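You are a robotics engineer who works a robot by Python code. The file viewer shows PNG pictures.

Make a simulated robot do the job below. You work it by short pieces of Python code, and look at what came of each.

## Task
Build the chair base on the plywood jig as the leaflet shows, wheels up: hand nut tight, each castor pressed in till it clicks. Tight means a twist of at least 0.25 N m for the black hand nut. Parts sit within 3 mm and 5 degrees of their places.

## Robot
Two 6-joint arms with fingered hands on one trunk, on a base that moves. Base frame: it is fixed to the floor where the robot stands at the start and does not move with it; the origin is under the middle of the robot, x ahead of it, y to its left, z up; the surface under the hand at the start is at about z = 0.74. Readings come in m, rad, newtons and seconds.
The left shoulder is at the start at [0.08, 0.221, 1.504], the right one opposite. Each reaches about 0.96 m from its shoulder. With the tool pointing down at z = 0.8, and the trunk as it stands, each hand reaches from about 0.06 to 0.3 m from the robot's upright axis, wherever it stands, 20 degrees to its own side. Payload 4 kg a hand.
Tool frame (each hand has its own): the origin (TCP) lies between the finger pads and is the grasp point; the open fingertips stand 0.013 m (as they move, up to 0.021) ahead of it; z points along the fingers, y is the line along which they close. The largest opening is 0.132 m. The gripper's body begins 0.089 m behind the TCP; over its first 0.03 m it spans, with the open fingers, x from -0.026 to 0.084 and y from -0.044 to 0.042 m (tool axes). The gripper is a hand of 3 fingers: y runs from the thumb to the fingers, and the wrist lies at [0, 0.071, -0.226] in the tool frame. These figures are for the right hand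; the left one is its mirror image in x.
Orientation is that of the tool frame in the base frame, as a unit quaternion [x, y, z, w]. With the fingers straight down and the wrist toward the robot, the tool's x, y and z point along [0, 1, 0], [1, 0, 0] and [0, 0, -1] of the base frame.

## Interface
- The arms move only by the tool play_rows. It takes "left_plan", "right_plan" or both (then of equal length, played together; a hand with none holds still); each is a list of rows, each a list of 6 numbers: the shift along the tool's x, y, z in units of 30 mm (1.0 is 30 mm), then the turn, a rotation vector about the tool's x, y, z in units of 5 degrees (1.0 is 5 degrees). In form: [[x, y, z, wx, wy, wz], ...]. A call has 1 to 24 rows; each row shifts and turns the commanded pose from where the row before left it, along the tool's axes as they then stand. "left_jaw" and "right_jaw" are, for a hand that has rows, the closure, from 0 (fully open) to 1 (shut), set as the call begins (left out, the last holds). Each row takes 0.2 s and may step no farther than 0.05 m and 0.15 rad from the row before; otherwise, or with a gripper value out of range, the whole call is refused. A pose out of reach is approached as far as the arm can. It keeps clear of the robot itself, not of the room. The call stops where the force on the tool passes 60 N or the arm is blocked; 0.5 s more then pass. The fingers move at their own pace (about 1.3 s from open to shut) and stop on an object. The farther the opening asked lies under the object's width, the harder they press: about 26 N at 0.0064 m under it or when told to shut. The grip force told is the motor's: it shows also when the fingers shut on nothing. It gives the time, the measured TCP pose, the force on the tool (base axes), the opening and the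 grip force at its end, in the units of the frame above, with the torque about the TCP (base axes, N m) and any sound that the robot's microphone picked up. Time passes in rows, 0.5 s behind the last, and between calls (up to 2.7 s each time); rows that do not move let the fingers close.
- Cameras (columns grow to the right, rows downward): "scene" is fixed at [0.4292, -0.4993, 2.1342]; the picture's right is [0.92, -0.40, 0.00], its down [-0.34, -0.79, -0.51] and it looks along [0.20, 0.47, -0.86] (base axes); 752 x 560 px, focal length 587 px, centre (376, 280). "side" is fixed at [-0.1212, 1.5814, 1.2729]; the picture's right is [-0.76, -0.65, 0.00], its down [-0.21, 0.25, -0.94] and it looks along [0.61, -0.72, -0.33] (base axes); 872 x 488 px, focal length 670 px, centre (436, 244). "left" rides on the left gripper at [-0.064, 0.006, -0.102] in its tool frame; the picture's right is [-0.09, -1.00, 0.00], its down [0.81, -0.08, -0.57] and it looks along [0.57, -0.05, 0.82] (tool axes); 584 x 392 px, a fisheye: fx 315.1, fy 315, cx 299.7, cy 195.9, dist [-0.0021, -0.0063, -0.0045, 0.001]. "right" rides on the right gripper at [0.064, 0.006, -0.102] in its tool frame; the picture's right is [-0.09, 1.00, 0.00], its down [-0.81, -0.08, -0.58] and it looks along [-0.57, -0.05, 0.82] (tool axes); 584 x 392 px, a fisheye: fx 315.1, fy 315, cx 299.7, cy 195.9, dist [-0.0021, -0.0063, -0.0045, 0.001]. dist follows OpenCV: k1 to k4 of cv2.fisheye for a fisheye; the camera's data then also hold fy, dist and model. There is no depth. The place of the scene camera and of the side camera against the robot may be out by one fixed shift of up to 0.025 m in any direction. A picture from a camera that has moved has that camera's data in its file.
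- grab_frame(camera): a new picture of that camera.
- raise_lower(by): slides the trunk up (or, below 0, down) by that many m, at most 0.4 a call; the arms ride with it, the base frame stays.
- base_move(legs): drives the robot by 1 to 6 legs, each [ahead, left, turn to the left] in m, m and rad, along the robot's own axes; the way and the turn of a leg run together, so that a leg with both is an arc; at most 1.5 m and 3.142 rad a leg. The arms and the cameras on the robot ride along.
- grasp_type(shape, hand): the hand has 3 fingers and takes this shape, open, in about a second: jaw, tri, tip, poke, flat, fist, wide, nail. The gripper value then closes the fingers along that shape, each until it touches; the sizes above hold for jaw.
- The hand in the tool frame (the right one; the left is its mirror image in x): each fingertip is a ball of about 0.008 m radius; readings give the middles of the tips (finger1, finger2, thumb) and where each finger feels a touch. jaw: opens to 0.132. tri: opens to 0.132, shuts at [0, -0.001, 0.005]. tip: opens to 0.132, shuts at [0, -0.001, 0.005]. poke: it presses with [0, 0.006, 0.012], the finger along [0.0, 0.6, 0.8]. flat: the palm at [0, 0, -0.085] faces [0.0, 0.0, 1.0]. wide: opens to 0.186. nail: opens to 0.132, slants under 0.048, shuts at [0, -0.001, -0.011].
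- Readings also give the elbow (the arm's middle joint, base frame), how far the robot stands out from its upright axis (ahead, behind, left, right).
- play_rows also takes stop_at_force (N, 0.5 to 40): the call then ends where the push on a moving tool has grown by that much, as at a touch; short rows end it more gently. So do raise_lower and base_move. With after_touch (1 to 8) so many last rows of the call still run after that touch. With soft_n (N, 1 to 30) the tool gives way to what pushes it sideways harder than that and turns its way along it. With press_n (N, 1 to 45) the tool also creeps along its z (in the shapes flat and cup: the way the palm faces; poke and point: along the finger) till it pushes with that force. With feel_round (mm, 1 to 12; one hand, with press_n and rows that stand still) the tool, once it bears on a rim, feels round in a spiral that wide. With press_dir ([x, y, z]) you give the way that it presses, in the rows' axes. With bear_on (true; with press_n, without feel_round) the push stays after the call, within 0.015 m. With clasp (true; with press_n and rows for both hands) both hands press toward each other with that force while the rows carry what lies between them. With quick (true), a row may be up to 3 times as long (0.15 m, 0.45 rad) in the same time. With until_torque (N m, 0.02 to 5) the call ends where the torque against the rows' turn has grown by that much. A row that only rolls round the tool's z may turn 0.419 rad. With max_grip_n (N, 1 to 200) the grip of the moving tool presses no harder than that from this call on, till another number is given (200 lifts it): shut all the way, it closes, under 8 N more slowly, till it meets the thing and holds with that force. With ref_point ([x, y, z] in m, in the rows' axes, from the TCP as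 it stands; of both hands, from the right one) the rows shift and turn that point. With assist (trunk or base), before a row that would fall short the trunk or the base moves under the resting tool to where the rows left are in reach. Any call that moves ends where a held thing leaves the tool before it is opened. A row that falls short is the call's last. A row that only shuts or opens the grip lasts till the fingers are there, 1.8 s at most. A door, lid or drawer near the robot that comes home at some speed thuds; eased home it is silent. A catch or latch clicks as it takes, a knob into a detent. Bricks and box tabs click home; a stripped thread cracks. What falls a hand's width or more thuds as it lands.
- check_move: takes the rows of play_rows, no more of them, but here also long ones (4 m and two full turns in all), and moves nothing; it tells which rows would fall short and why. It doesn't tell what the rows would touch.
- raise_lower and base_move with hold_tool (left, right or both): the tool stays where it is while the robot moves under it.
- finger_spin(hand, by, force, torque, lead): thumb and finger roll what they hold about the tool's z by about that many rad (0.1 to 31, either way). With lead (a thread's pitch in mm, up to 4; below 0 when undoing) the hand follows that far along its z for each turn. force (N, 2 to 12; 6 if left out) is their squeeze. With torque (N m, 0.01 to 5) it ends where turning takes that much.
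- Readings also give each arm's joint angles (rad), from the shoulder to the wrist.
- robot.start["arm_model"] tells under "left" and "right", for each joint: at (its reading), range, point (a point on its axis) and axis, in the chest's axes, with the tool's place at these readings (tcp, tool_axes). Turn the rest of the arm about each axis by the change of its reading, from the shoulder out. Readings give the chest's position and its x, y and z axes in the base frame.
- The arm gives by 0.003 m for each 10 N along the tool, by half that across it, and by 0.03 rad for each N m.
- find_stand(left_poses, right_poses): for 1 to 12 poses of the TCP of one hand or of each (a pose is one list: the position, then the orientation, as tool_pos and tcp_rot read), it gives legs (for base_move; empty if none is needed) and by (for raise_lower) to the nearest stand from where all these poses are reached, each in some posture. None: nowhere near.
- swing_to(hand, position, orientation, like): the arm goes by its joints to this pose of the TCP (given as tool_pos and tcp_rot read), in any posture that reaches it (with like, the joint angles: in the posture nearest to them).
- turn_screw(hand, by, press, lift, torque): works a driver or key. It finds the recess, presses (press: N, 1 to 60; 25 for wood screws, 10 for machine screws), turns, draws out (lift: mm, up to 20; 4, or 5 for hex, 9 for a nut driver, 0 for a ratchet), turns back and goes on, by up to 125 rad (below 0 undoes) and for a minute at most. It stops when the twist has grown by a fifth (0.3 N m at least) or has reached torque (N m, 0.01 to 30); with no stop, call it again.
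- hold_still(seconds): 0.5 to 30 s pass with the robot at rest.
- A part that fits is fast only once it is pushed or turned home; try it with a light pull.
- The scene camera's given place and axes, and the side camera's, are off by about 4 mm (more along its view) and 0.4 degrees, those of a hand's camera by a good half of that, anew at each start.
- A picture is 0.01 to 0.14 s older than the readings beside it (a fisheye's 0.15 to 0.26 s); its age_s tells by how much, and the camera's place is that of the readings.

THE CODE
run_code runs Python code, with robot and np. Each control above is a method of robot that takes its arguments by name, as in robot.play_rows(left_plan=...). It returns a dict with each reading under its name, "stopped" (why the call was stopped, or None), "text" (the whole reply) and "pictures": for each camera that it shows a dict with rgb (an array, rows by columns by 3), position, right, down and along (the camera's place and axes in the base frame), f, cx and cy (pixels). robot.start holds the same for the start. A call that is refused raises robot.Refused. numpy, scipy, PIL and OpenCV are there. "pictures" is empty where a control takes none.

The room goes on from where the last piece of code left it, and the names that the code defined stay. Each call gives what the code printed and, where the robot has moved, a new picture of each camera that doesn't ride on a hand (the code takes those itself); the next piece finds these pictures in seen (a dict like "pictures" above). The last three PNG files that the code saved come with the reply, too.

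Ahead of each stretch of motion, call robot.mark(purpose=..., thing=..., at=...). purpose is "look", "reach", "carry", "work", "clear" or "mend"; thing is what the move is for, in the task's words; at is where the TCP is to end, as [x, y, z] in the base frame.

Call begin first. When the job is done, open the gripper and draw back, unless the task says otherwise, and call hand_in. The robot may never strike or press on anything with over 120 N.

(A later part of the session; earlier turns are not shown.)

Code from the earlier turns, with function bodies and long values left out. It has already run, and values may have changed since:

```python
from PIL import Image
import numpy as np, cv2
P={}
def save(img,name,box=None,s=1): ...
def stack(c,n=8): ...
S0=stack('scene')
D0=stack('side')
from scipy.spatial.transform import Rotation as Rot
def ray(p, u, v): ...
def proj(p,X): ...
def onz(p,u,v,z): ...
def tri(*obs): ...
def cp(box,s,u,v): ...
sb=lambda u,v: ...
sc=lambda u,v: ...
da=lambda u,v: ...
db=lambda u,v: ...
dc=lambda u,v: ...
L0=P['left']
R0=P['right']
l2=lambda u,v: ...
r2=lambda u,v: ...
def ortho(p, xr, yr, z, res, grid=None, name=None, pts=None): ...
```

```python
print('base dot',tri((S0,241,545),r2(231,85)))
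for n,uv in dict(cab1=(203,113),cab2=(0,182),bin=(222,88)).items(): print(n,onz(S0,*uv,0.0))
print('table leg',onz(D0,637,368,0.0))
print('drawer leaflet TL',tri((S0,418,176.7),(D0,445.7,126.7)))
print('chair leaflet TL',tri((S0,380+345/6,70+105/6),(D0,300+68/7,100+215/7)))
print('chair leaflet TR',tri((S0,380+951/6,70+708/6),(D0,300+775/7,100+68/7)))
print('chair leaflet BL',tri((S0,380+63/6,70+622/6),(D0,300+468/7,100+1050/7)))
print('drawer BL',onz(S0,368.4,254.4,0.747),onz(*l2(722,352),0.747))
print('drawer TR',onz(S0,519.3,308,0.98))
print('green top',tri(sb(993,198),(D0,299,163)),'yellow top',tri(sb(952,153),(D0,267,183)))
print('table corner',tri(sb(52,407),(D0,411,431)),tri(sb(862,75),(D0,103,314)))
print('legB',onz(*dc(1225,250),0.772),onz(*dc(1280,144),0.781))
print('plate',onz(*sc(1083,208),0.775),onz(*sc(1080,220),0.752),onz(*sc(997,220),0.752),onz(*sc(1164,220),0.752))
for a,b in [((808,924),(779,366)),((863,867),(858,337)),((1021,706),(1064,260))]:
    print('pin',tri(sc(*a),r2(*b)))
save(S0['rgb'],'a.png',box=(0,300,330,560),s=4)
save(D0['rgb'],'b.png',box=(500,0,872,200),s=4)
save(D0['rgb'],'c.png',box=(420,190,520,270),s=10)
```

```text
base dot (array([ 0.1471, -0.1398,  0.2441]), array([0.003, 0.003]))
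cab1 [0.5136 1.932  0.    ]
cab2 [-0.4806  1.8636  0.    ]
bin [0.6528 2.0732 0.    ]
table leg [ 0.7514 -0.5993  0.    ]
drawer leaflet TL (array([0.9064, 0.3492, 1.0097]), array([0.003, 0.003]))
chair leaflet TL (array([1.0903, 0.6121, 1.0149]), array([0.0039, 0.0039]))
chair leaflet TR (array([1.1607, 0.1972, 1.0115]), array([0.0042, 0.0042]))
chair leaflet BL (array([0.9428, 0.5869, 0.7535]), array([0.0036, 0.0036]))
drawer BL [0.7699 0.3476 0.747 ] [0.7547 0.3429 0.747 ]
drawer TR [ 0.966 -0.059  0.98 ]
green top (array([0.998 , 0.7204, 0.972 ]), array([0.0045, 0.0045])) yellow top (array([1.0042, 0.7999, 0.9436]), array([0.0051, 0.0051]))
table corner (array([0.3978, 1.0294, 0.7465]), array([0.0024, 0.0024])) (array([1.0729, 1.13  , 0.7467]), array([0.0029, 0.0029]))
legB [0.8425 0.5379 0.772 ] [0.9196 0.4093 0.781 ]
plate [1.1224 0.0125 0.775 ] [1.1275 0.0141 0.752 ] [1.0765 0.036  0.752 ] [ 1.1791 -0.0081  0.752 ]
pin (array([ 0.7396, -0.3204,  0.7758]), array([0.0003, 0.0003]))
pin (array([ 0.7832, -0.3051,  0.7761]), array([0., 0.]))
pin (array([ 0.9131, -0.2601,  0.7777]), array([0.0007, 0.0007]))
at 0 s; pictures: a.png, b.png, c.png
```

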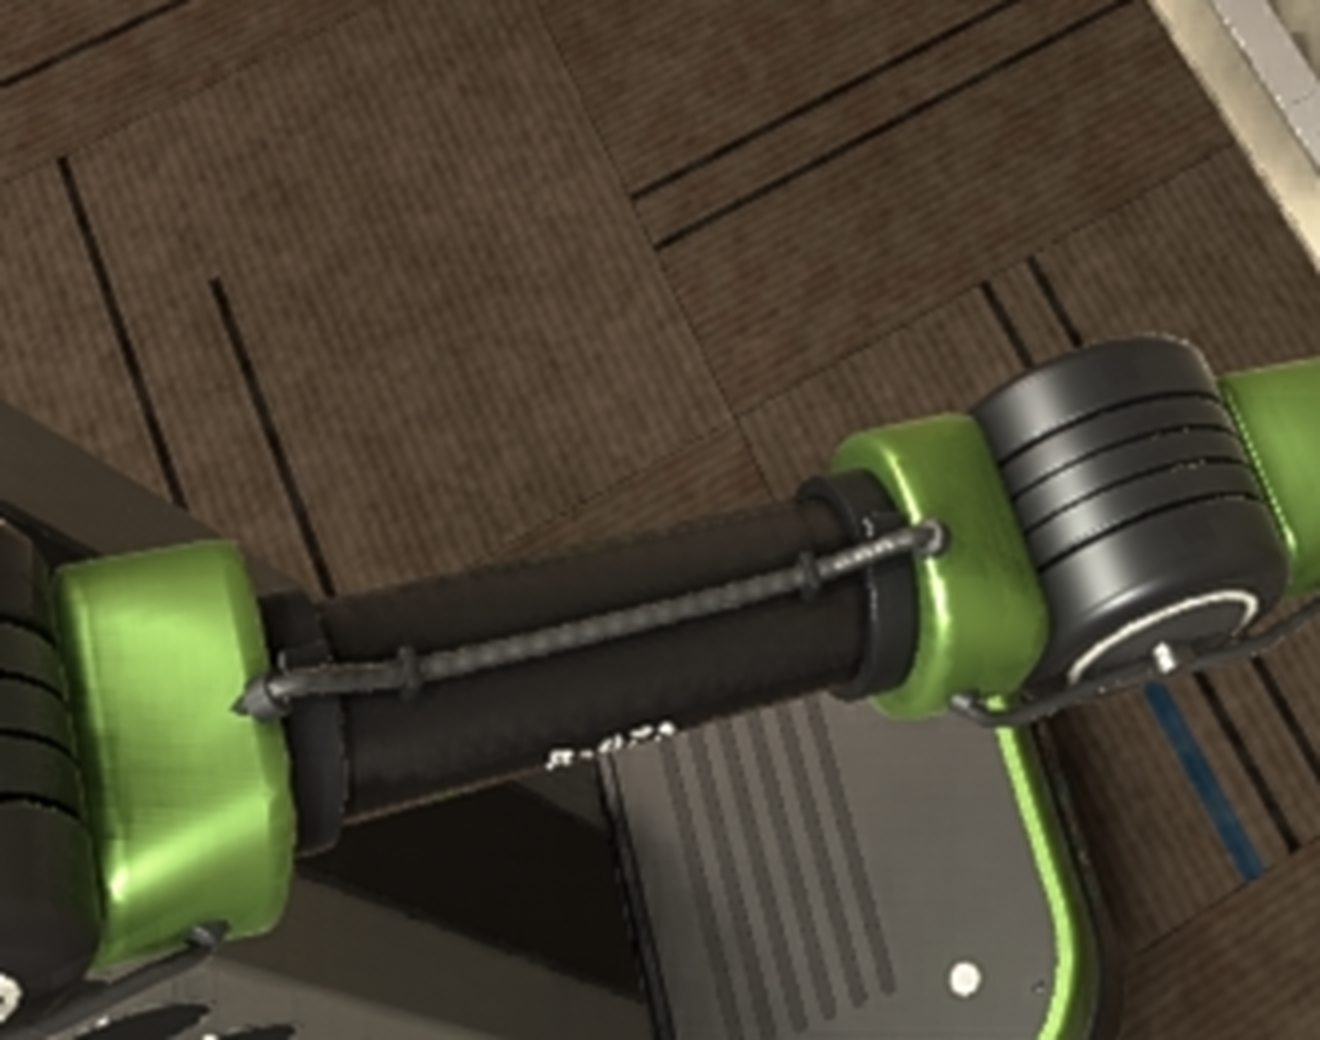

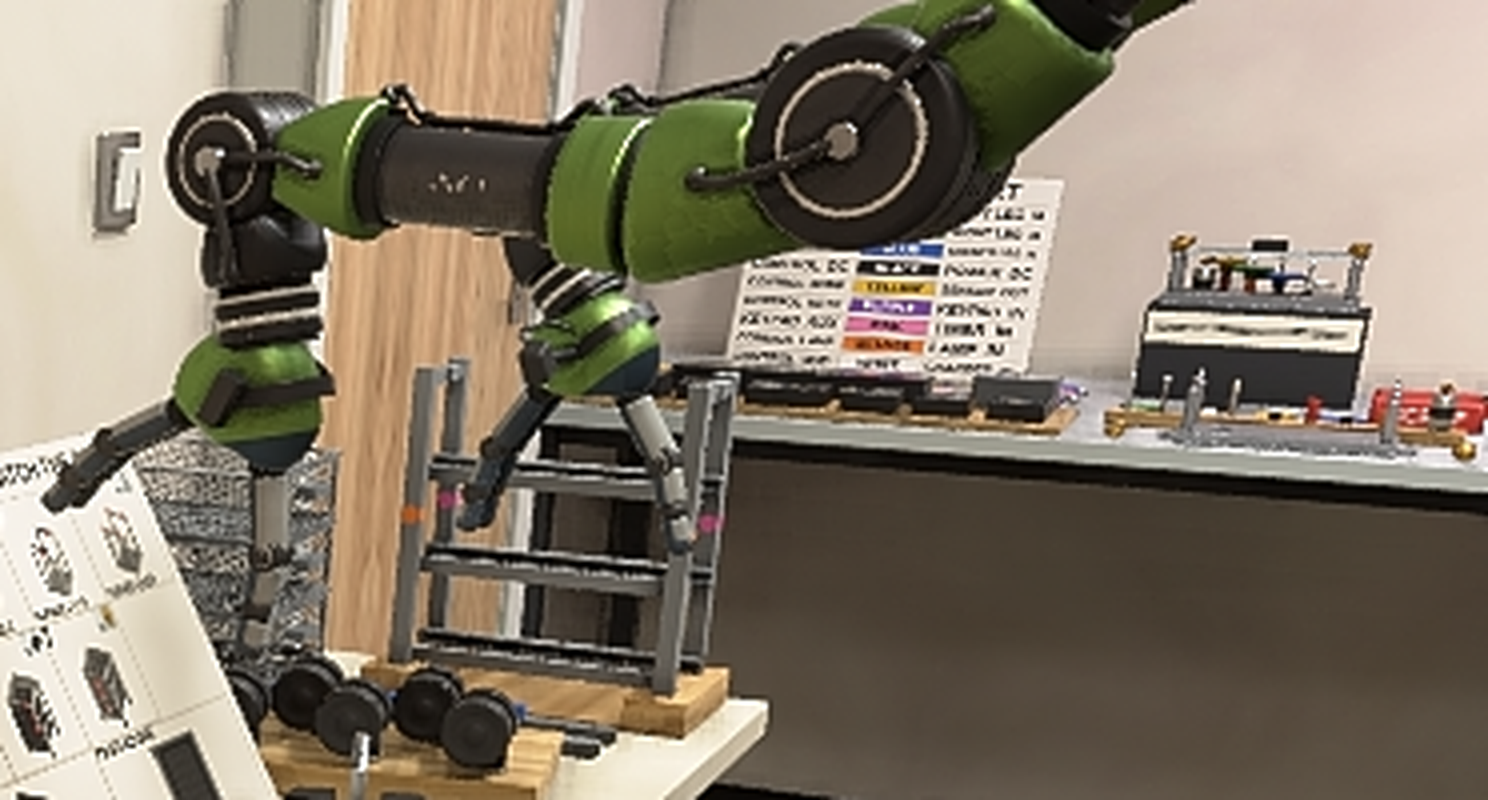

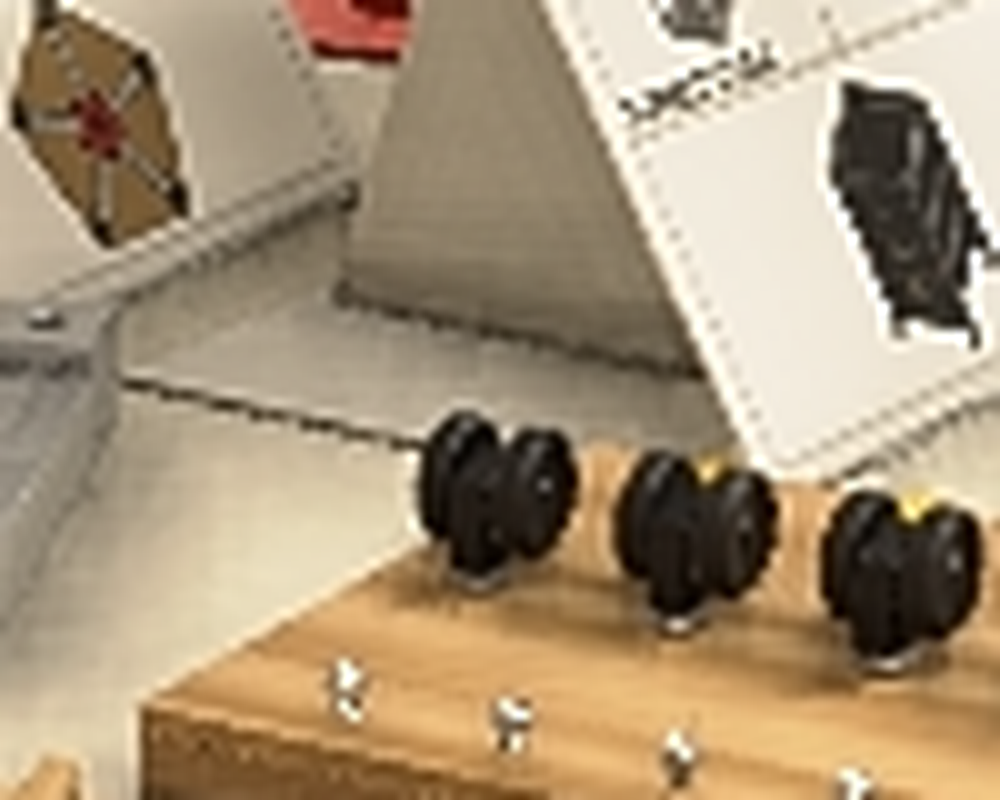

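```python
print('front-left table leg',onz(D0,394,440,0.70),onz(D0,357,430,0.70))
print('drawer TR',onz(S0,519.3,308,1.01))
print('rack tops',tri((D0,500+688/4,378/4),(S0,620,497)))
R0m=np.array([[0,1,0],[1,0,0],[0,0,-1.]]).T
def Rz(a): c,s=np.cos(a),np.sin(a); return np.array([[c,-s,0],[s,c,0],[0,0,1.]])
def Ry(a): c,s=np.cos(a),np.sin(a); return np.array([[c,0,s],[0,1,0],[-s,0,c]])
def Rx(a): c,s=np.cos(a),np.sin(a); return np.array([[1,0,0],[0,c,-s],[0,s,c]])
rad=np.radians; deg=np.degrees
def Rdown(psi,tilt=0,tdir=0):
    # psi: heading of the tool's y (deg); tilt: fingers lean toward heading tdir (deg)
    R=Rz(rad(psi))@R0m
    if tilt: R=Rz(rad(tdir))@Ry(-rad(tilt))@Rz(-rad(tdir))@R
    return R
WOFF=np.array([0,0.0712,-0.2258]); L1=0.3769; L2=0.3441
LIM=np.array([[-1.8675,1.8675],[-1.152,2.164],[0.035,2.566],[-2.862,2.862],[-2.007,2.007],[-3.002,3.002]])
def ik(h,p,R,st,flip=False):
    # st=(x,y,heading,chest z); returns joints (q1,q2,q4,q5,q6,q7), shoulder, elbow, wrist
    sg=1 if h=='left' else -1
    sh=np.array([st[0],st[1],st[3]])+Rz(st[2])@np.array([0.079,sg*0.221,0])
    W=p+R@WOFF; d=W-sh; az=np.arctan2(d[1],d[0]); r=np.hypot(d[0],d[1]); D=np.linalg.norm(d)
    c=(D*D-L1*L1-L2*L2)/(2*L1*L2)
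    if c>1: return None
    b=np.arccos(max(c,-1)); a1=np.arctan2(r,-d[2])-np.arctan2(L2*np.sin(b),L1+L2*np.cos(b))
    q2=a1-0.105; q4=a1+b+0.1067-q2; phi=q2+q4
    el=sh+L1*np.array([np.sin(a1)*np.cos(az),np.sin(a1)*np.sin(az),-np.cos(a1)])
    M=(Rz(az)@Ry(-phi)).T@R@R0m.T@Ry(0.698)   # = Rz(a) Ry(-q6) Rz(c)
    be=np.arccos(np.clip(M[2,2],-1,1)); a=np.arctan2(M[1,2],M[0,2]); cc=np.arctan2(M[2,1],-M[2,0])
    w=lambda x:(x+np.pi)%(2*np.pi)-np.pi
    if flip: be=-be; a=w(a+np.pi); cc=w(cc+np.pi)
    return np.array([sg*w(az-st[2]),q2,q4,sg*a,-be,sg*cc]),sh,el,W
def margin(q): return np.minimum(q-LIM[:,0],LIM[:,1]-q)
def pose(h,r): return np.array(r[h+'_tool_pos'],float),Rot.from_quat(r[h+'_tcp_rot']).as_matrix()
def stand(r): return np.array(list(r['robot x, y, heading'])+[r['chest position'][2]],float)
r=robot.start
for h in ['left','right']:
    print(ik(h,*pose(h,r),stand(r)), r[h+'_joint angles'])
for psi in range(0,181,15):
    print(psi,[ik('right',np.array([rr+0.079,-0.221,0.77]),Rdown(psi),(0,0,0,1.3))[0][3:] for rr in (0.35,0.55)])
```

```text
front-left table leg [0.4441 1.0121 0.7   ] [0.5012 1.0296 0.7   ]
drawer TR [ 0.952  -0.0704  1.01  ]
rack tops (array([ 0.7998, -0.5133,  1.0559]), array([0.0975, 0.0975]))
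(array([-0.0046,  0.6643,  0.9312,  0.0003, -1.7963, -0.    ]), array([0.0787, 0.2206, 1.5041]), array([0.3408, 0.2209, 1.2333]), array([0.6838, 0.2214, 1.2051])) [0.0, 0.639, 0.0, 0.99, 0.0, -1.826, 0.0]
None [-0.037, 0.899, 0.0, 0.431, 0.026, -2.023, 0.04]
0 [array([-0.    , -2.5609, -0.    ]), array([-0.  , -2.22, -0.  ])]
15 [array([-0.2465, -2.5362, -0.372 ]), array([-0.1848, -2.2069, -0.2896])]
30 [array([-0.4509, -2.467 , -0.7054]), array([-0.356 , -2.1665, -0.573 ])]
45 [array([-0.5967, -2.3641, -0.9876]), array([-0.5007, -2.098 , -0.8434])]
60 [array([-0.6879, -2.2377, -1.2265]), array([-0.6096, -2.0031, -1.0964])]
75 [array([-0.7337, -2.0949, -1.4362]), array([-0.6781, -1.8864, -1.3326])]
90 [array([-0.7415, -1.9403, -1.6307]), array([-0.7052, -1.7537, -1.557 ])]
105 [array([-0.7151, -1.778 , -1.8223]), array([-0.6913, -1.612 , -1.778 ])]
120 [array([-0.6543, -1.613 , -2.0235]), array([-0.636 , -1.469 , -2.0053])]
135 [array([-0.5552, -1.4536, -2.2474]), array([-0.5375, -1.3344, -2.2496])]
150 [array([-0.4118, -1.3141, -2.507 ]), array([-0.3944, -1.2207, -2.5202])]
165 [array([-0.2222, -1.2151, -2.8087]), array([-0.2103, -1.1431, -2.8205])]
180 [array([-0.    , -1.1788, -3.1416]), array([-0.    , -1.1153, -3.1416])]
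at 0 s; pictures: none, as the robot has not moved
```

```python
_ik=ik
def ik(h,p,R,st,flip=False):
    return _ik(h,np.asarray(p,float),R,(st[0],st[1],st[2],st[3]-0.008),flip)
def mg(h,p,R,st):
    s=ik(h,p,R,st)
    if s is None: return -1
    m=margin(s[0]); m[2]=(s[0][2]-0.25)*0.6   # keep the elbow from stretching out
    return m.min()
J=np.array([0.650,0.8177]); SL=np.array([8.7,80.7,152.7,224.7,296.7])
U=lambda a:np.array([np.cos(rad(a)),np.sin(rad(a))])
legs={'1':((0.5696,0.227),99.0),'2':((0.637,0.206),95.3),'3':((0.698,0.204),97.3),'A':((0.966,0.995),-64.1),'B':((0.879,0.476),-59.0)}
nT=np.array([0.988,0.154])
def table_for(st):
    out={}
    for h in ['left','right']:
        for k,(c,a) in legs.items():
            for o in (90,-90):
                m=min(mg(h,[*c,z],Rdown(a+o),st) for z in (0.762,0.84))
                if m>0.05: out[(h,'pick',k,o)]=round(m,2)
        for a in SL:
            for o in (90,-90):
                m=min(mg(h,[*(J+0.118*U(a)),z],Rdown(a+o),st) for z in (0.785,0.85))
                if m>0.05: out[(h,'slot',int(a),o)]=round(m,2)
    return out
for st in [(0.2,0.6,0.155,1.3),(0.22,0.6,0.155,1.38),(0.25,0.65,0.0,1.3),(0.25,0.7,-0.2,1.3),(0.25,0.55,0.4,1.35)]:
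    print(st,'edge dist',0.552-nT@st[:2]); t=table_for(st)
    for h in ['left','right']:
        for o in (90,-90): print('  ',h,o,{k[2]:float(v) for k,v in t.items() if k[0]==h and k[3]==o})
```

```text
(0.2, 0.6, 0.155, 1.3) edge dist 0.26200000000000007
   left 90 {8: 0.12, 80: 0.26, 152: 0.22}
   left -90 {224: 0.37, 296: 0.42}
   right 90 {'1': 0.37, '2': 0.43, '3': 0.44, 80: 0.37}
   right -90 {'B': 0.28, 8: 0.48, 296: 0.08}
(0.22, 0.6, 0.155, 1.38) edge dist 0.24224000000000007
   left 90 {8: 0.25, 80: 0.34, 152: 0.43}
   left -90 {8: 0.09, 224: 0.46, 296: 0.6}
   right 90 {'1': 0.57, '2': 0.62, '3': 0.56, 80: 0.17, 224: 0.2}
   right -90 {'B': 0.34, 8: 0.37, 296: 0.15}
(0.25, 0.65, 0.0, 1.3) edge dist 0.20490000000000003
   left 90 {8: 0.08, 80: 0.22, 152: 0.13}
   left -90 {'A': 0.16, 224: 0.17, 296: 0.3}
   right 90 {'1': 0.3, '2': 0.39, '3': 0.43, 80: 0.39}
   right -90 {'B': 0.33, 8: 0.45}
(0.25, 0.7, -0.2, 1.3) edge dist 0.19720000000000004
   left 90 {8: 0.09, 80: 0.16}
   left -90 {'A': 0.18, 'B': 0.18, 296: 0.23}
   right 90 {'1': 0.32, '2': 0.41, '3': 0.47, 80: 0.44}
   right -90 {'B': 0.42, 8: 0.42}
(0.25, 0.55, 0.4, 1.35) edge dist 0.22030000000000005
   left 90 {'1': 0.06, 8: 0.18, 80: 0.4, 152: 0.43}
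   left -90 {8: 0.12, 224: 0.53, 296: 0.52}
   right 90 {'1': 0.41, '2': 0.52, '3': 0.54, 80: 0.36, 152: 0.09, 224: 0.23}
   right -90 {'B': 0.24, 8: 0.59, 80: 0.07, 296: 0.28}
at 0 s; pictures: none, as the robot has not moved
```

```python
print('base rim',[onz(S0,u,v,0.24) for u,v in [(273,530),(255,485),(268,555)]], onz(*r2(305,60),0.22),onz(*r2(270,135),0.24))
import itertools
def opm(h,kind,k,o,st,br=None):
    if kind=='pick': c,a=legs[k]; zs=(0.762,0.83)
    else: a=k; c=J+0.118*U(a); zs=(0.785,0.85)
    m=9
    for z in zs:
        s=ik(h,[*c,z],Rdown(a+o),st)
        if s is None: return -1
        if br is not None and np.sign(s[0][5])*(1 if h=='left' else -1)!=br: return -1
        m=min(m,mg(h,[*c,z],Rdown(a+o),st))
    return m
def legclear(st):
    q=Rz(-st[2])[:2,:2]@(np.array([0.47,0.99])-st[:2])
    d=np.maximum(np.abs(q)-(np.array([0.29,0.295])-0.08),0); return np.linalg.norm(d)-0.08-0.035
def search(G,zs=np.arange(1.25,1.59,0.05),n=4,ys=np.arange(0.3,0.95,0.05)):
    res=[]
    for e in (0.22,0.26,0.30,0.34):
      for y in ys:
        x=(0.552-e-0.154*y)/0.988
        for hd in (-0.2,0,0.155,0.35,0.55):
          if legclear(np.array([x,y,hd]))<0.03: continue
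          for z in zs:
            st=(x,y,hd,z); ms=[]
            for g in G:
                ms.append(opm(*g[:4],st,g[4]))
                if ms[-1]<0: break
            res.append((min(ms),e,np.array(st),np.array(ms)))
    res.sort(key=lambda t:-t[0])
    for t in res[:n]: print(round(t[0],2),*t[1:])
G1=[('left','slot',152.7,90,-1),('right','pick','2',-90,1),('right','pick','3',-90,1),('right','slot',224.7,-90,1),('right','slot',80.7,-90,-1)]
G2=[('left','pick','A',-90,-1),('left','slot',296.7,-90,-1),('right','pick','B',-90,-1),('right','slot',8.7,-90,-1)]
G3=[('left','slot',80.7,90,1),('right','pick','2',90,-1),('right','pick','3',90,-1),('right','slot',224.7,90,-1),('right','slot',152.7,90,-1)]
for G in (G1,G2,G3,G2+G3): print('--'); search(G)
```

```text
base rim [array([ 0.2476, -0.14  ,  0.24  ]), array([0.2367, 0.0062, 0.24  ]), array([ 0.2128, -0.1992,  0.24  ])] [ 0.2575 -0.1339  0.22  ] [ 0.1878 -0.2252  0.24  ]
--
0.15 0.22 [0.2269 0.7    0.55   1.5   ] [0.525  0.1514 0.169  0.2353 0.1767]
0.09 0.22 [0.2347 0.65   0.55   1.5   ] [0.6094 0.0872 0.0886 0.1616 0.1316]
0.02 0.22 [0.2269 0.7    0.55   1.45  ] [0.4127 0.0228 0.0295 0.123  0.048 ]
0.02 0.3 [0.146 0.7   0.55  1.45 ] [0.476  0.016  0.0785 0.2647 0.0684]
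--
0.14 0.26 [ 0.1942  0.65   -0.2     1.3   ] [0.144  0.3308 0.3883 0.2013]
0.14 0.22 [ 0.2347  0.65   -0.2     1.35  ] [0.1392 0.4251 0.4043 0.2692]
0.14 0.22 [0.2425 0.6    0.155  1.3   ] [0.1375 0.3743 0.2667 0.4977]
0.13 0.26 [0.202 0.6   0.    1.3  ] [0.1279 0.3866 0.2834 0.3368]
--
0.22 0.34 [ 0.1133  0.65   -0.2     1.45  ] [0.3355 0.4927 0.2827 0.2889 0.2195]
0.18 0.34 [0.1133 0.65   0.     1.5   ] [0.3076 0.439  0.2231 0.3295 0.1795]
0.18 0.3 [ 0.1537  0.65   -0.2     1.5   ] [0.4229 0.4433 0.2277 0.2846 0.1758]
0.17 0.34 [ 0.1133  0.65   -0.2     1.4   ] [0.2897 0.4879 0.4479 0.172  0.1801]
--
-0.0 0.26 [0.2098 0.55   0.155  1.25  ] [ 0.0403  0.3094  0.1659  0.466   0.3089  0.3301  0.3016 -0.0004]
-0.01 0.3 [ 0.1693  0.55   -0.2     1.25  ] [-0.0105]
-0.01 0.22 [0.2503 0.55   0.     1.25  ] [-0.0114]
-0.02 0.26 [ 0.2098  0.55   -0.2     1.35  ] [-0.0211]
at 0 s; pictures: none, as the robot has not moved
```

```python
from scipy.spatial import cKDTree
from scipy.interpolate import PchipInterpolator
def quadpts(a,b,c,d,s=0.01):
    a,b,c,d=map(np.array,(a,b,c,d)); n=int(np.linalg.norm(b-a)/s)+2; m=int(max(np.linalg.norm(d-a),np.linalg.norm(c-b))/s)+2
    u=np.linspace(0,1,n)[:,None,None]; v=np.linspace(0,1,m)[None,:,None]
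    return ((a*(1-u)+b*u)*(1-v)+(d*(1-u)+c*u)*v).reshape(-1,3)
def boxpts(c,ang,lx,ly,z0,z1):
    R=Rz(rad(ang)); k=[np.array([*c,0])+R@np.array([sx*lx/2,sy*ly/2,0]) for sx,sy in((-1,-1),(1,-1),(1,1),(-1,1))]
    up=lambda p,z:p+[0,0,z]
    return np.vstack([quadpts(*[up(p,z1) for p in k])]+[quadpts(up(k[i],z0),up(k[(i+1)%4],z0),up(k[(i+1)%4],z1),up(k[i],z1)) for i in range(4)])
def leaf(TL,TR):
    TL,TR=np.array(TL),np.array(TR); t=(TL-TR)/np.linalg.norm(TL-TR); n=np.array([t[1],-t[0],0]); dn=np.array([0,0,0.747-TL[2]])
    return np.vstack([quadpts(TL,TR,TR+dn-0.15*n,TL+dn-0.15*n),quadpts(TL-0.1*t,TR+0.1*t,TR+0.1*t+dn+0.05*n,TL-0.1*t+dn+0.05*n)])
OBS={'leafD':leaf((0.906,0.349,1.012),(0.952,-0.070,1.012)),'leafC':leaf((1.090,0.612,1.013),(1.161,0.197,1.013)),
 'green':boxpts((0.998,0.72),9,0.05,0.045,0.8,0.975),'yellow':boxpts((1.004,0.80),9,0.03,0.03,0.8,0.946),'holder':boxpts((1.0,0.76),-4,0.065,0.2,0.747,0.82),
 'rack':boxpts((0.80,-0.60),9,0.30,0.2,0.747,1.05),'basket':boxpts((1.15,-0.5),9,0.3,0.3,0.747,0.98),
 'wall':quadpts((1.07,1.3,0.747),(1.385,-0.7,0.747),(1.385,-0.7,1.5),(1.07,1.3,1.5),0.02)}
TREES={k:cKDTree(v) for k,v in OBS.items()}
def spheres(h,p,R,st,w=0.05):
    s=ik(h,p,R,st); sg=-1 if h=='left' else 1; out=[]
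    T=lambda v:p+R@np.array(v)
    out+=[(T([0,0,-0.115]),0.052),(T([0,0.02,-0.16]),0.042),(T([0,0.045,-0.195]),0.042),(T([sg*0.066,0.006,-0.108]),0.022)]
    for x,sy in ((0.012,1),(-0.012,1),(0,-1)):
        y0=w/2+0.008
        for z,y in ((0.005,y0),(-0.02,y0+0.008),(-0.045,max(y0,0.025)+0.01),(-0.07,0.04)): out.append((T([x,sy*y,z]),0.009 if z>0 else 0.013))
    if s is not None:
        q,sh,el,W=s
        out+=[(W,0.058),(el,0.085)]+[(el+(W-el)*t,0.05) for t in (0.2,0.35,0.5,0.65,0.8)]+[(sh+(el-sh)*t,0.06) for t in (0.3,0.5,0.7)]
    return np.array([o[0] for o in out]),np.array([o[1] for o in out])
def clear(h,p,R,st,w=0.05):
    c,r=spheres(h,p,R,st,w); d={k:(t.query(c)[0]-r).min() for k,t in TREES.items()}
    k=min(d,key=d.get); return d[k],k
def armgap(a,b):
    return (np.linalg.norm(a[0][:,None]-b[0][None],axis=-1)-a[1][:,None]-b[1][None]).min()
def par(p,R,near=0):
    # pose -> [x,y,z,psi,tx,ty]; (tx,ty): lean of the fingers in degrees
    z=R[:,2]; t=deg(np.arccos(np.clip(-z[2],-1,1))); td=deg(np.arctan2(z[1],z[0]))
    Rr=(Rdown(0,t,td)@R0m.T).T@R; psi=deg(np.arctan2(Rr[1,1],Rr[0,1])); psi+=360*round((near-psi)/360)
    return np.array([*p,psi,t*np.cos(rad(td)),t*np.sin(rad(td))])
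def unpar(v): return np.array(v[:3]),Rdown(v[3],np.hypot(v[4],v[5]),deg(np.arctan2(v[5],v[4])))
def wp(x,y,z,psi,tx=0,ty=0): return np.array([x,y,z,psi,tx,ty],float)
LAST={'r':robot.start}
def cur(h):
    r=LAST['r']; p,R=pose(h,r); st=stand(r); j=r[h+'_joint angles']; sg=1 if h=='left' else -1
    return par(p,R,near=deg(st[2]+sg*j[0]-sg*j[6]*(1)) if False else deg(st[2]+sg*j[0])+BRS(h,j))
def BRS(h,j): return deg(j[6])*(1 if h=='left' else -1)
def curve(W,vs=0.04,vr=0.135):
    W=np.array(W,float); d=np.diff(W,axis=0)
    c=np.maximum(np.linalg.norm(d[:,:3],axis=1)/vs,rad(np.linalg.norm(d[:,3:],axis=1))/vr)+1e-6
    f=PchipInterpolator(np.r_[0,np.cumsum(c)],W,axis=0); D=f(np.linspace(0,c.sum(),400)); d=np.diff(D,axis=0)
    c=np.maximum(np.linalg.norm(d[:,:3],axis=1)/vs,rad(np.linalg.norm(d[:,3:],axis=1))/vr)+1e-9
    return D,np.r_[0,np.cumsum(c)]
def profile(n):
    v=np.ones(n)
    for i,a in enumerate((0.35,0.75)):
        if n>2*i+1: v[i]=min(v[i],a); v[n-1-i]=min(v[n-1-i],a)
    return v
def sample(cv,n):
    D,s=cv; v=profile(n); t=np.r_[0,np.cumsum(v)]/v.sum()*s[-1]
    return np.stack([np.interp(t,s,D[:,k]) for k in range(6)],1)
def torows(V):
    rows=[]
    for a,b in zip(V[:-1],V[1:]):
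        p,R=unpar(a); p2,R2=unpar(b)
        rows.append([*map(float,R.T@(p2-p)/0.03),*map(float,Rot.from_matrix(R.T@R2).as_rotvec()/rad(5))])
    return rows
def plan(left=None,right=None,vs=0.04,vr=0.14,start=None,nmin=1):
    cv={h:curve([(start or {}).get(h,None) if start and h in start else cur(h)]+list(W),vs,vr) for h,W in (('left',left),('right',right)) if W is not None}
    n=nmin
    while profile(n).sum()<max(c[1][-1] for c in cv.values()): n+=1
    return {h:sample(c,n) for h,c in cv.items()}
def audit(V,st=None,w=0.05,other=None,verbose=False):
    st=stand(LAST['r']) if st is None else st; n=len(next(iter(V.values())))
    for h,v in V.items():
        ms=[];cs=[];qs=[]
        for x in v:
            p,R=unpar(x); s=ik(h,p,R,st); qs.append(s[0] if s else np.full(6,np.nan)); ms.append(margin(s[0]) if s else np.full(6,-9)); cs.append(clear(h,p,R,st,w))
        ms=np.array(ms); qs=np.array(qs); i,j=np.unravel_index(ms.argmin(),ms.shape); k=int(np.argmin([c[0] for c in cs]))
        print(f'{h}: {n-1} rows, joint margin {ms.min():.2f} (row {i}, joint {j}), max step {np.nanmax(np.abs(np.diff(qs,axis=0))) if n>1 else 0:.2f}, clear {cs[k][0]:.3f} {cs[k][1]} (row {k}), end q {qs[-1].round(2)}')
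        if verbose: print(np.c_[v,qs].round(2))
    g=[]
    for i in range(n):
        g.append(armgap(*[spheres(h,*unpar(V[h][i] if h in V else (other if other is not None else cur(h))),st,w) for h in ('left','right')]))
    print(f'   arm gap {min(g):.3f} (row {int(np.argmin(g))})')
def carry(v,s0,s1):
    # the pose that a hand at v (stand s0) has at stand s1
    R=Rz(s1[2]-s0[2])[:2,:2]; o=np.array(v,float); o[:2]=np.array(s1[:2])+R@(o[:2]-np.array(s0[:2])); o[2]+=s1[3]-s0[3]; o[3]+=deg(s1[2]-s0[2]); o[4:]=R@o[4:]; return o
print(cur('left'),cur('right'))
s0=stand(robot.start); S1=np.array([0.19,-0.16,0.08,1.45])
preL=wp(0.57,0.227,0.87,189); preR=wp(0.70,-0.01,0.90,-85)
for h,v in (('left',preL),('right',preR)):
    print(carry(v,S1,s0),ik(h,*unpar(v),S1)[0],ik(h,*unpar(v-[0,0,0.1,0,0,0]),S1)[0])
V=plan(left=[carry(preL,S1,s0)],right=[carry(preR,S1,s0)]); audit(V,w=0.13,verbose=True)
```

```text
[ 0.7289  0.2214  0.9727  0.0836 28.4851  0.0208] [ 0.653  -0.1969  0.9526 -0.     -0.1621  0.    ]
[  0.4086   0.3569   0.9241 184.7601   0.       0.    ] [ 0.4607 -0.2463  2.0022  0.2719 -1.1098  2.7183] [ 0.4607 -0.2287  1.6948  0.3311 -0.8329  2.6144]
[  0.5207   0.111    0.9541 -89.2399   0.       0.    ] [-0.5294  0.3585  1.3799  0.6031 -1.3814  2.0861] [-0.5294  0.3878  1.0426  0.6627 -1.1323  1.895 ]
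left: 26 rows, joint margin 0.09 (row 6, joint 4), max step 0.13, clear 0.093 leafD (row 0), end q [ 0.46 -0.25  2.    0.27 -1.11  2.72]
[[  0.73   0.22   0.97   0.08  28.49   0.02  -0.     0.66   0.96   0.    -1.82  -0.  ]
 [  0.72   0.22   0.97   2.75  28.07   0.02   0.     0.65   0.98   0.03  -1.84   0.03]
 [  0.71   0.23   0.97   8.48  27.19   0.02   0.02   0.63   1.02   0.09  -1.86   0.11]
 [  0.7    0.23   0.97  16.11  26.01   0.02   0.05   0.59   1.07   0.18  -1.89   0.22]
 [  0.69   0.24   0.97  23.74  24.84   0.02   0.08   0.56   1.12   0.26  -1.91   0.33]
 [  0.67   0.24   0.96  31.37  23.66   0.02   0.1    0.52   1.17   0.34  -1.92   0.45]
 [  0.66   0.25   0.96  39.    22.48   0.02   0.13   0.48   1.23   0.41  -1.92   0.56]
 [  0.65   0.26   0.96  46.63  21.3    0.02   0.16   0.44   1.28   0.49  -1.91   0.68]
 [  0.63   0.26   0.96  54.27  20.13   0.01   0.18   0.4    1.33   0.55  -1.89   0.79]
 [  0.62   0.27   0.96  61.9   18.95   0.01   0.21   0.36   1.38   0.61  -1.87   0.91]
 [  0.61   0.27   0.95  69.53  17.77   0.01   0.23   0.32   1.43   0.66  -1.84   1.02]
 [  0.6    0.28   0.95  77.16  16.6    0.01   0.26   0.28   1.48   0.7   -1.8    1.13]
 [  0.58   0.28   0.95  84.79  15.42   0.01   0.28   0.24   1.53   0.73  -1.76   1.24]
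 [  0.57   0.29   0.95  92.42  14.24   0.01   0.31   0.19   1.57   0.75  -1.71   1.34]
 [  0.56   0.29   0.95 100.05  13.07   0.01   0.33   0.15   1.62   0.77  -1.66   1.44]
 [  0.54   0.3    0.94 107.68  11.89   0.01   0.35   0.11   1.66   0.77  -1.6    1.54]
 [  0.53   0.31   0.94 115.32  10.71   0.01   0.37   0.07   1.71   0.76  -1.55   1.65]
 [  0.52   0.31   0.94 122.95   9.53   0.01   0.39   0.03   1.75   0.75  -1.49   1.75]
 [  0.5    0.32   0.94 130.58   8.36   0.01   0.41  -0.01   1.79   0.73  -1.43   1.85]
 [  0.49   0.32   0.94 138.21   7.18   0.01   0.42  -0.05   1.83   0.69  -1.38   1.96]
 [  0.48   0.33   0.93 145.84   6.     0.     0.43  -0.09   1.87   0.65  -1.32   2.07]
 [  0.46   0.33   0.93 153.47   4.83   0.     0.44  -0.13   1.9    0.59  -1.27   2.18]
 [  0.45   0.34   0.93 161.1    3.65   0.     0.45  -0.16   1.93   0.53  -1.22   2.3 ]
 [  0.44   0.35   0.93 168.73   2.47   0.     0.46  -0.19   1.96   0.46  -1.18   2.43]
 [  0.42   0.35   0.93 176.37   1.29   0.     0.46  -0.22   1.98   0.37  -1.14   2.56]
 [  0.41   0.35   0.92 182.09   0.41   0.     0.46  -0.24   2.     0.31  -1.12   2.67]
 [  0.41   0.36   0.92 184.76   0.     0.     0.46  -0.25   2.     0.27  -1.11   2.72]]
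right: 26 rows, joint margin -0.12 (row 6, joint 4), max step 0.10, clear 0.187 leafD (row 2), end q [-0.53  0.36  1.38  0.6  -1.38  2.09]
[[  0.65  -0.2    0.95  -0.    -0.16   0.    -0.03   0.92   0.39   0.03  -2.01   0.04]
 [  0.65  -0.19   0.95  -1.29  -0.16   0.    -0.04   0.9    0.43   0.05  -2.03   0.07]
 [  0.65  -0.18   0.95  -4.06  -0.15   0.    -0.05   0.86   0.51   0.09  -2.07   0.14]
 [  0.64  -0.17   0.95  -7.74  -0.15   0.    -0.06   0.82   0.59   0.15  -2.1    0.23]
 [  0.64  -0.16   0.95 -11.43  -0.14   0.    -0.07   0.78   0.66   0.21  -2.11   0.33]
 [  0.63  -0.14   0.95 -15.12  -0.13   0.    -0.09   0.75   0.72   0.27  -2.12   0.42]
 [  0.63  -0.13   0.95 -18.81  -0.13   0.    -0.1    0.72   0.78   0.33  -2.13   0.52]
 [  0.62  -0.12   0.95 -22.49  -0.12   0.    -0.12   0.69   0.83   0.38  -2.12   0.62]
 [  0.61  -0.11   0.95 -26.18  -0.11   0.    -0.13   0.66   0.88   0.43  -2.11   0.71]
 [  0.61  -0.09   0.95 -29.87  -0.11   0.    -0.15   0.64   0.92   0.48  -2.09   0.8 ]
 [  0.6   -0.08   0.95 -33.56  -0.1    0.    -0.17   0.61   0.97   0.53  -2.07   0.9 ]
 [  0.6   -0.07   0.95 -37.24  -0.09   0.    -0.18   0.59   1.01   0.57  -2.04   0.99]
 [  0.59  -0.06   0.95 -40.93  -0.09   0.    -0.2    0.57   1.05   0.6   -2.01   1.07]
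 [  0.59  -0.04   0.95 -44.62  -0.08   0.    -0.22   0.54   1.09   0.63  -1.97   1.16]
 [  0.58  -0.03   0.95 -48.31  -0.07   0.    -0.24   0.52   1.12   0.66  -1.93   1.24]
 [  0.58  -0.02   0.95 -52.    -0.07   0.    -0.26   0.5    1.16   0.67  -1.89   1.32]
 [  0.57  -0.     0.95 -55.68  -0.06   0.    -0.28   0.48   1.19   0.69  -1.85   1.4 ]
 [  0.56   0.01   0.95 -59.37  -0.05   0.    -0.31   0.46   1.22   0.7   -1.8    1.47]
 [  0.56   0.02   0.95 -63.06  -0.05   0.    -0.33   0.44   1.25   0.7   -1.75   1.55]
 [  0.55   0.03   0.95 -66.75  -0.04   0.    -0.36   0.43   1.27   0.7   -1.7    1.62]
 [  0.55   0.05   0.95 -70.43  -0.03   0.    -0.38   0.41   1.3    0.7   -1.65   1.7 ]
 [  0.54   0.06   0.95 -74.12  -0.03   0.    -0.41   0.4    1.32   0.69  -1.6    1.77]
 [  0.54   0.07   0.95 -77.81  -0.02   0.    -0.44   0.39   1.34   0.68  -1.54   1.84]
 [  0.53   0.08   0.95 -81.5   -0.01   0.    -0.47   0.38   1.35   0.66  -1.49   1.92]
 [  0.53   0.1    0.95 -85.18  -0.01   0.    -0.5    0.37   1.37   0.63  -1.44   2.  ]
 [  0.52   0.11   0.95 -87.95  -0.     0.    -0.52   0.36   1.38   0.61  -1.4    2.06]
 [  0.52   0.11   0.95 -89.24   0.     0.    -0.53   0.36   1.38   0.6   -1.38   2.09]]
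   arm gap 0.133 (row 20)
at 0 s; pictures: none, as the robot has not moved
```

```python
def show(r,hs=('left','right')):
    if r.get('stopped'): print('STOPPED:',r['stopped'])
    for h in hs:
        print(h,cur(h).round(4),'F',r[h+'_force'],'T',r[h+'_torque'],'w',r[h+'_gripper_width'],'g',r[h+'_grip_force'])
    ex=[l for l in r['text'].split('\n') if not any(l.startswith(k) for k in ('left_','right_','trunk travel','robot x','stands out','chest','clock'))]
    ex+=[l for l in r['text'].split('\n') if any(l.startswith(h+'_') and 'touch' in l for h in hs)]
    print('  stand',stand(r),'t',r['clock'],ex)
def run(V,quiet=False,**kw):
    n=len(next(iter(V.values())))-1; rows={h:torows(v) for h,v in V.items()}
    k=int(np.ceil(n/24)); cuts=np.linspace(0,n,k+1).round().astype(int)
    for a,b in zip(cuts[:-1],cuts[1:]):
        r=robot.play_rows(**{h+'_plan':rows[h][a:b] for h in rows},**kw); LAST['r']=r
        if r['stopped']: break
    if not quiet: show(r,tuple(V))
    return r
def chk(V):
    rows={h:torows(v)[:24] for h,v in V.items()}
    r=robot.check_move(**{h+'_plan':rows[h] for h in rows}); print(r['text'][:600]); return r
def drive(S,**kw):
    s=stand(LAST['r']); d=Rz(-s[2])[:2,:2]@(np.array(S[:2])-s[:2]); th=S[2]-s[2]
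    if abs(th)>1e-6 and ARC:
        A=np.array([[np.sin(th),-(1-np.cos(th))],[1-np.cos(th),np.sin(th)]])/th; d=np.linalg.solve(A,d)
    r=robot.base_move(legs=[[float(d[0]),float(d[1]),float(th)]],**kw); LAST['r']=r; show(r); return r
ARC=True
def trunk(z,**kw):
    r=robot.raise_lower(by=float(z-LAST['r']['chest position'][2]),**kw); LAST['r']=r; show(r); return r
PICS={}
def grab(c,key=None,n=3):
    rs=[robot.grab_frame(camera=c) for i in range(n)]; p=dict(rs[-1]['pictures'][c])
    p['rgb']=np.mean([x['pictures'][c]['rgb'].astype(float) for x in rs],0).round().astype(np.uint8)
    p['cam']=c
    if c in('left','right'): p['tool']=pose(c,rs[-1] if c+'_tool_pos' in rs[-1] else LAST['r'])
    if key: PICS[key]=p
    return p
eL=carry(preL,S1,s0); eR=carry(preR,S1,s0)
V=plan(left=[eL],right=[wp(0.635,-0.09,0.965,-28,13,0),eR],vr=0.148); audit(V,w=0.13); c=chk(V)
```

```text
left: 24 rows, joint margin 0.09 (row 5, joint 4), max step 0.14, clear 0.093 leafD (row 0), end q [ 0.46 -0.25  2.    0.27 -1.11  2.72]
right: 24 rows, joint margin -0.10 (row 4, joint 4), max step 0.14, clear 0.184 leafD (row 4), end q [-0.53  0.36  1.38  0.6  -1.38  2.09]
   arm gap 0.123 (row 18)
right hand would fall short: row 2, 3, 4, 5, 6, 7, 8, 9, 10, 11, 12, 13, 14, 15, 16, 17, 18, 19, 20, 21, 22, 23 (row 2: joint 5 at its end (1 is at the shoulder); short by 0.011 m and 0.052 rad; another posture of the arm reaches the last pose; with assist the robot looks for a place from which the rows are in reach)
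left fingertips at the last pose, as now bent (base frame): [[0.332, 0.363, 0.919], [0.334, 0.339, 0.919], [0.482, 0.363, 0.921]]
right fingertips at the last pose, as now bent (base frame): [[0.53, 0.037, 0.95], [0.506, 0.036, 0.95], [0.516, 0.185, 0.951]]
at 0 s; pictures: scene, side
```

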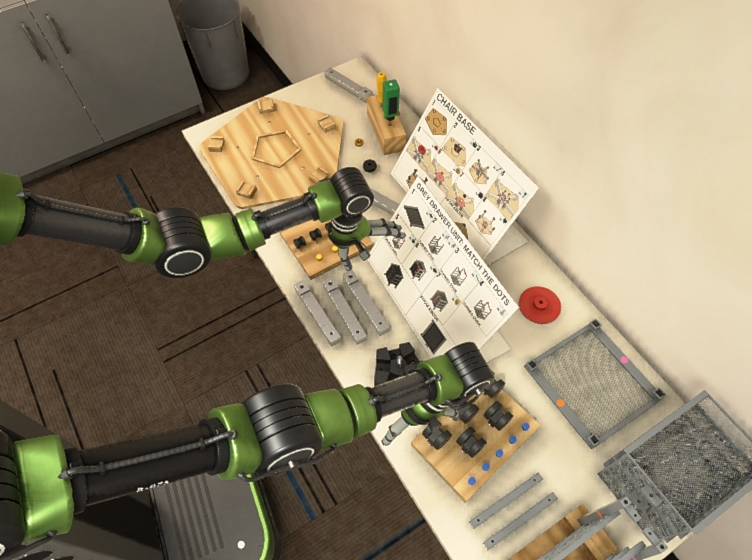

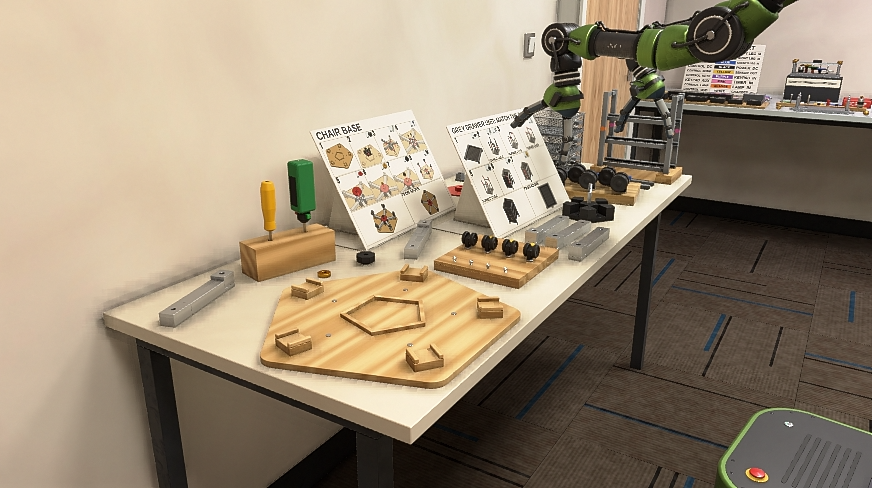

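```python
for mid in [wp(0.69,-0.15,0.95,-28,12,0),wp(0.68,-0.12,0.94,-35,12,0),wp(0.67,-0.12,0.93,-40,8,0)]:
    V=plan(left=[eL],right=[mid,eR],vr=0.148); audit(V,w=0.13); c=chk(V)
```

```text
left: 24 rows, joint margin 0.09 (row 5, joint 4), max step 0.14, clear 0.093 leafD (row 0), end q [ 0.46 -0.25  2.    0.27 -1.11  2.72]
right: 24 rows, joint margin -0.00 (row 0, joint 4), max step 0.11, clear 0.161 leafD (row 9), end q [-0.53  0.36  1.38  0.6  -1.38  2.09]
   arm gap 0.136 (row 24)
every row is in reach
left fingertips at the last pose, as now bent (base frame): [[0.332, 0.363, 0.919], [0.334, 0.339, 0.919], [0.482, 0.363, 0.921]]
right fingertips at the last pose, as now bent (base frame): [[0.53, 0.037, 0.951], [0.506, 0.036, 0.951], [0.516, 0.186, 0.952]]
left: 24 rows, joint margin 0.09 (row 5, joint 4), max step 0.14, clear 0.093 leafD (row 0), end q [ 0.46 -0.25  2.    0.27 -1.11  2.72]
right: 24 rows, joint margin -0.00 (row 0, joint 4), max step 0.11, clear 0.156 leafD (row 10), end q [-0.53  0.36  1.38  0.6  -1.38  2.09]
   arm gap 0.136 (row 24)
every row is in reach
left fingertips at the last pose, as now bent (base frame): [[0.332, 0.363, 0.919], [0.334, 0.339, 0.919], [0.482, 0.363, 0.921]]
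right fingertips at the last pose, as now bent (base frame): [[0.53, 0.037, 0.951], [0.506, 0.036, 0.95], [0.516, 0.186, 0.951]]
left: 24 rows, joint margin 0.09 (row 5, joint 4), max step 0.14, clear 0.093 leafD (row 0), end q [ 0.46 -0.25  2.    0.27 -1.11  2.72]
right: 24 rows, joint margin -0.00 (row 0, joint 4), max step 0.11, clear 0.162 leafD (row 10), end q [-0.53  0.36  1.38  0.6  -1.38  2.09]
   arm gap 0.136 (row 24)
every row is in reach
left fingertips at the last pose, as now bent (base frame): [[0.332, 0.363, 0.919], [0.334, 0.339, 0.919], [0.482, 0.363, 0.921]]
right fingertips at the last pose, as now bent (base frame): [[0.53, 0.037, 0.951], [0.506, 0.037, 0.95], [0.516, 0.186, 0.951]]
at 0 s; pictures: scene, side
```

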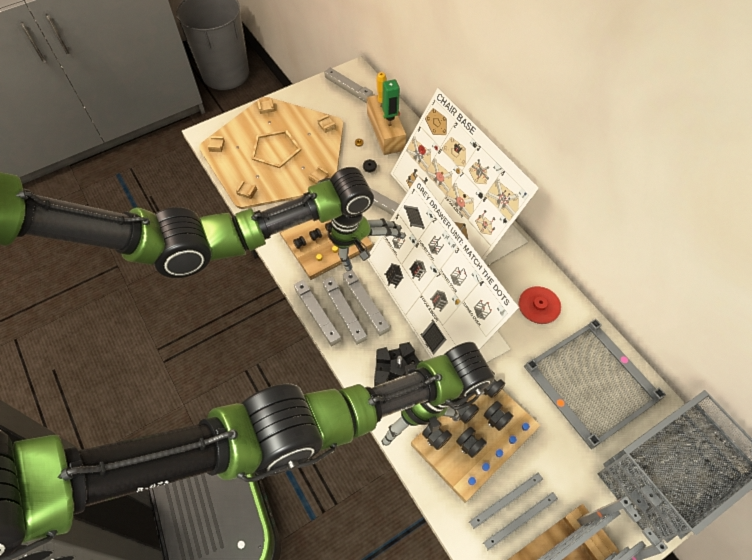

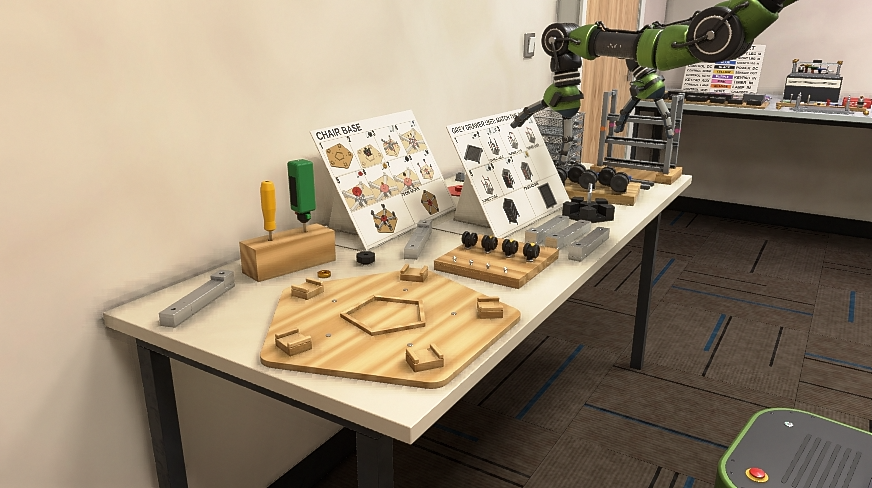

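```python
PICS['L0']=dict(L0,cam='left',tool=pose('left',robot.start)); PICS['R0']=dict(R0,cam='right',tool=pose('right',robot.start))
V=plan(left=[eL],right=[wp(0.67,-0.12,0.93,-40,8,0),eR],vr=0.148)
robot.mark(purpose='reach',thing='hub and first leg',at=[0.70,-0.01,0.82])
r=run(V,left_jaw=0.55)
print(r['text'])
Sa=grab('scene','Sa',6); Da=grab('side','Da',6); grab('left','La');grab('right','Ra')
save(Sa['rgb'],'a.png',box=(340,310,560,510),s=5)
save(PICS['La']['rgb'],'l.png',s=2);save(PICS['Ra']['rgb'],'r.png',s=2)
```

```text
left [  0.4073   0.3549   0.9263 184.6201  -0.0842   0.0777] F [0.0, -0.7, -0.4] T [0.02, 0.0, 0.03] w 0.0588 g 0.0
right [  0.5181   0.1105   0.9542 -89.427    0.2292   0.0011] F [0.7, 0.0, 0.9] T [0.04, 0.0, -0.01] w 0.1322 g 0.0
  stand [ 0.001  -0.0009  0.006   1.5038] t 6.6 ["left joints allow a turn about the tool's z of: [1.571, -0.175]", "right joints allow a turn about the tool's z of: [0.698, -1.222]"]
clock: 6.6
left_tool_pos: [0.4073, 0.3549, 0.9263]
left_tcp_rot: [0.735, -0.678, -0.001, 0.0]
left_force: [0.0, -0.7, -0.4]
left_torque: [0.02, 0.0, 0.03]
left_gripper_width: 0.0588
left_grip_force: 0.0
left_shape: jaw
left_fingertips: [[-0.0117, 0.0382, 0.0046], [0.0111, 0.038, 0.0061], [0.0, -0.0392, 0.0034]]
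left_joint angles: [0.466, -0.255, 0.0, 1.997, 0.272, -1.096, 2.714]
left_elbow: [0.026, 0.194, 1.1312]
right_tool_pos: [0.5181, 0.1105, 0.9542]
right_tcp_rot: [1.0, 0.005, 0.002, 0.0]
right_force: [0.7, 0.0, 0.9]
right_torque: [0.04, 0.0, -0.01]
right_gripper_width: 0.1322
right_grip_force: 0.0
right_shape: jaw
right_fingertips: [[0.0125, 0.0737, 0.0057], [-0.012, 0.0741, 0.005], [-0.0001, -0.0753, 0.0043]]
right_joint angles: [-0.539, 0.346, 0.0, 1.389, 0.599, -1.37, 2.086]
right_elbow: [0.2192, -0.1375, 1.1628]
left joints allow a turn about the tool's z of: [1.571, -0.175]
right joints allow a turn about the tool's z of: [0.698, -1.222]
trunk travel left (down, up): [-0.756, 0.084]
robot x, y, heading: [0.001, -0.0009, 0.006]
stands out: [0.605, 0.29, 0.445, 0.318]
chest position: [0.0022, 0.0024, 1.5038]
chest axes: [[1.0, 0.0, -0.0017], [0.0, 1.0, -0.0008], [0.0017, 0.0008, 1.0]]
at 7 s; pictures: scene, side, a.png, l.png, r.png
```

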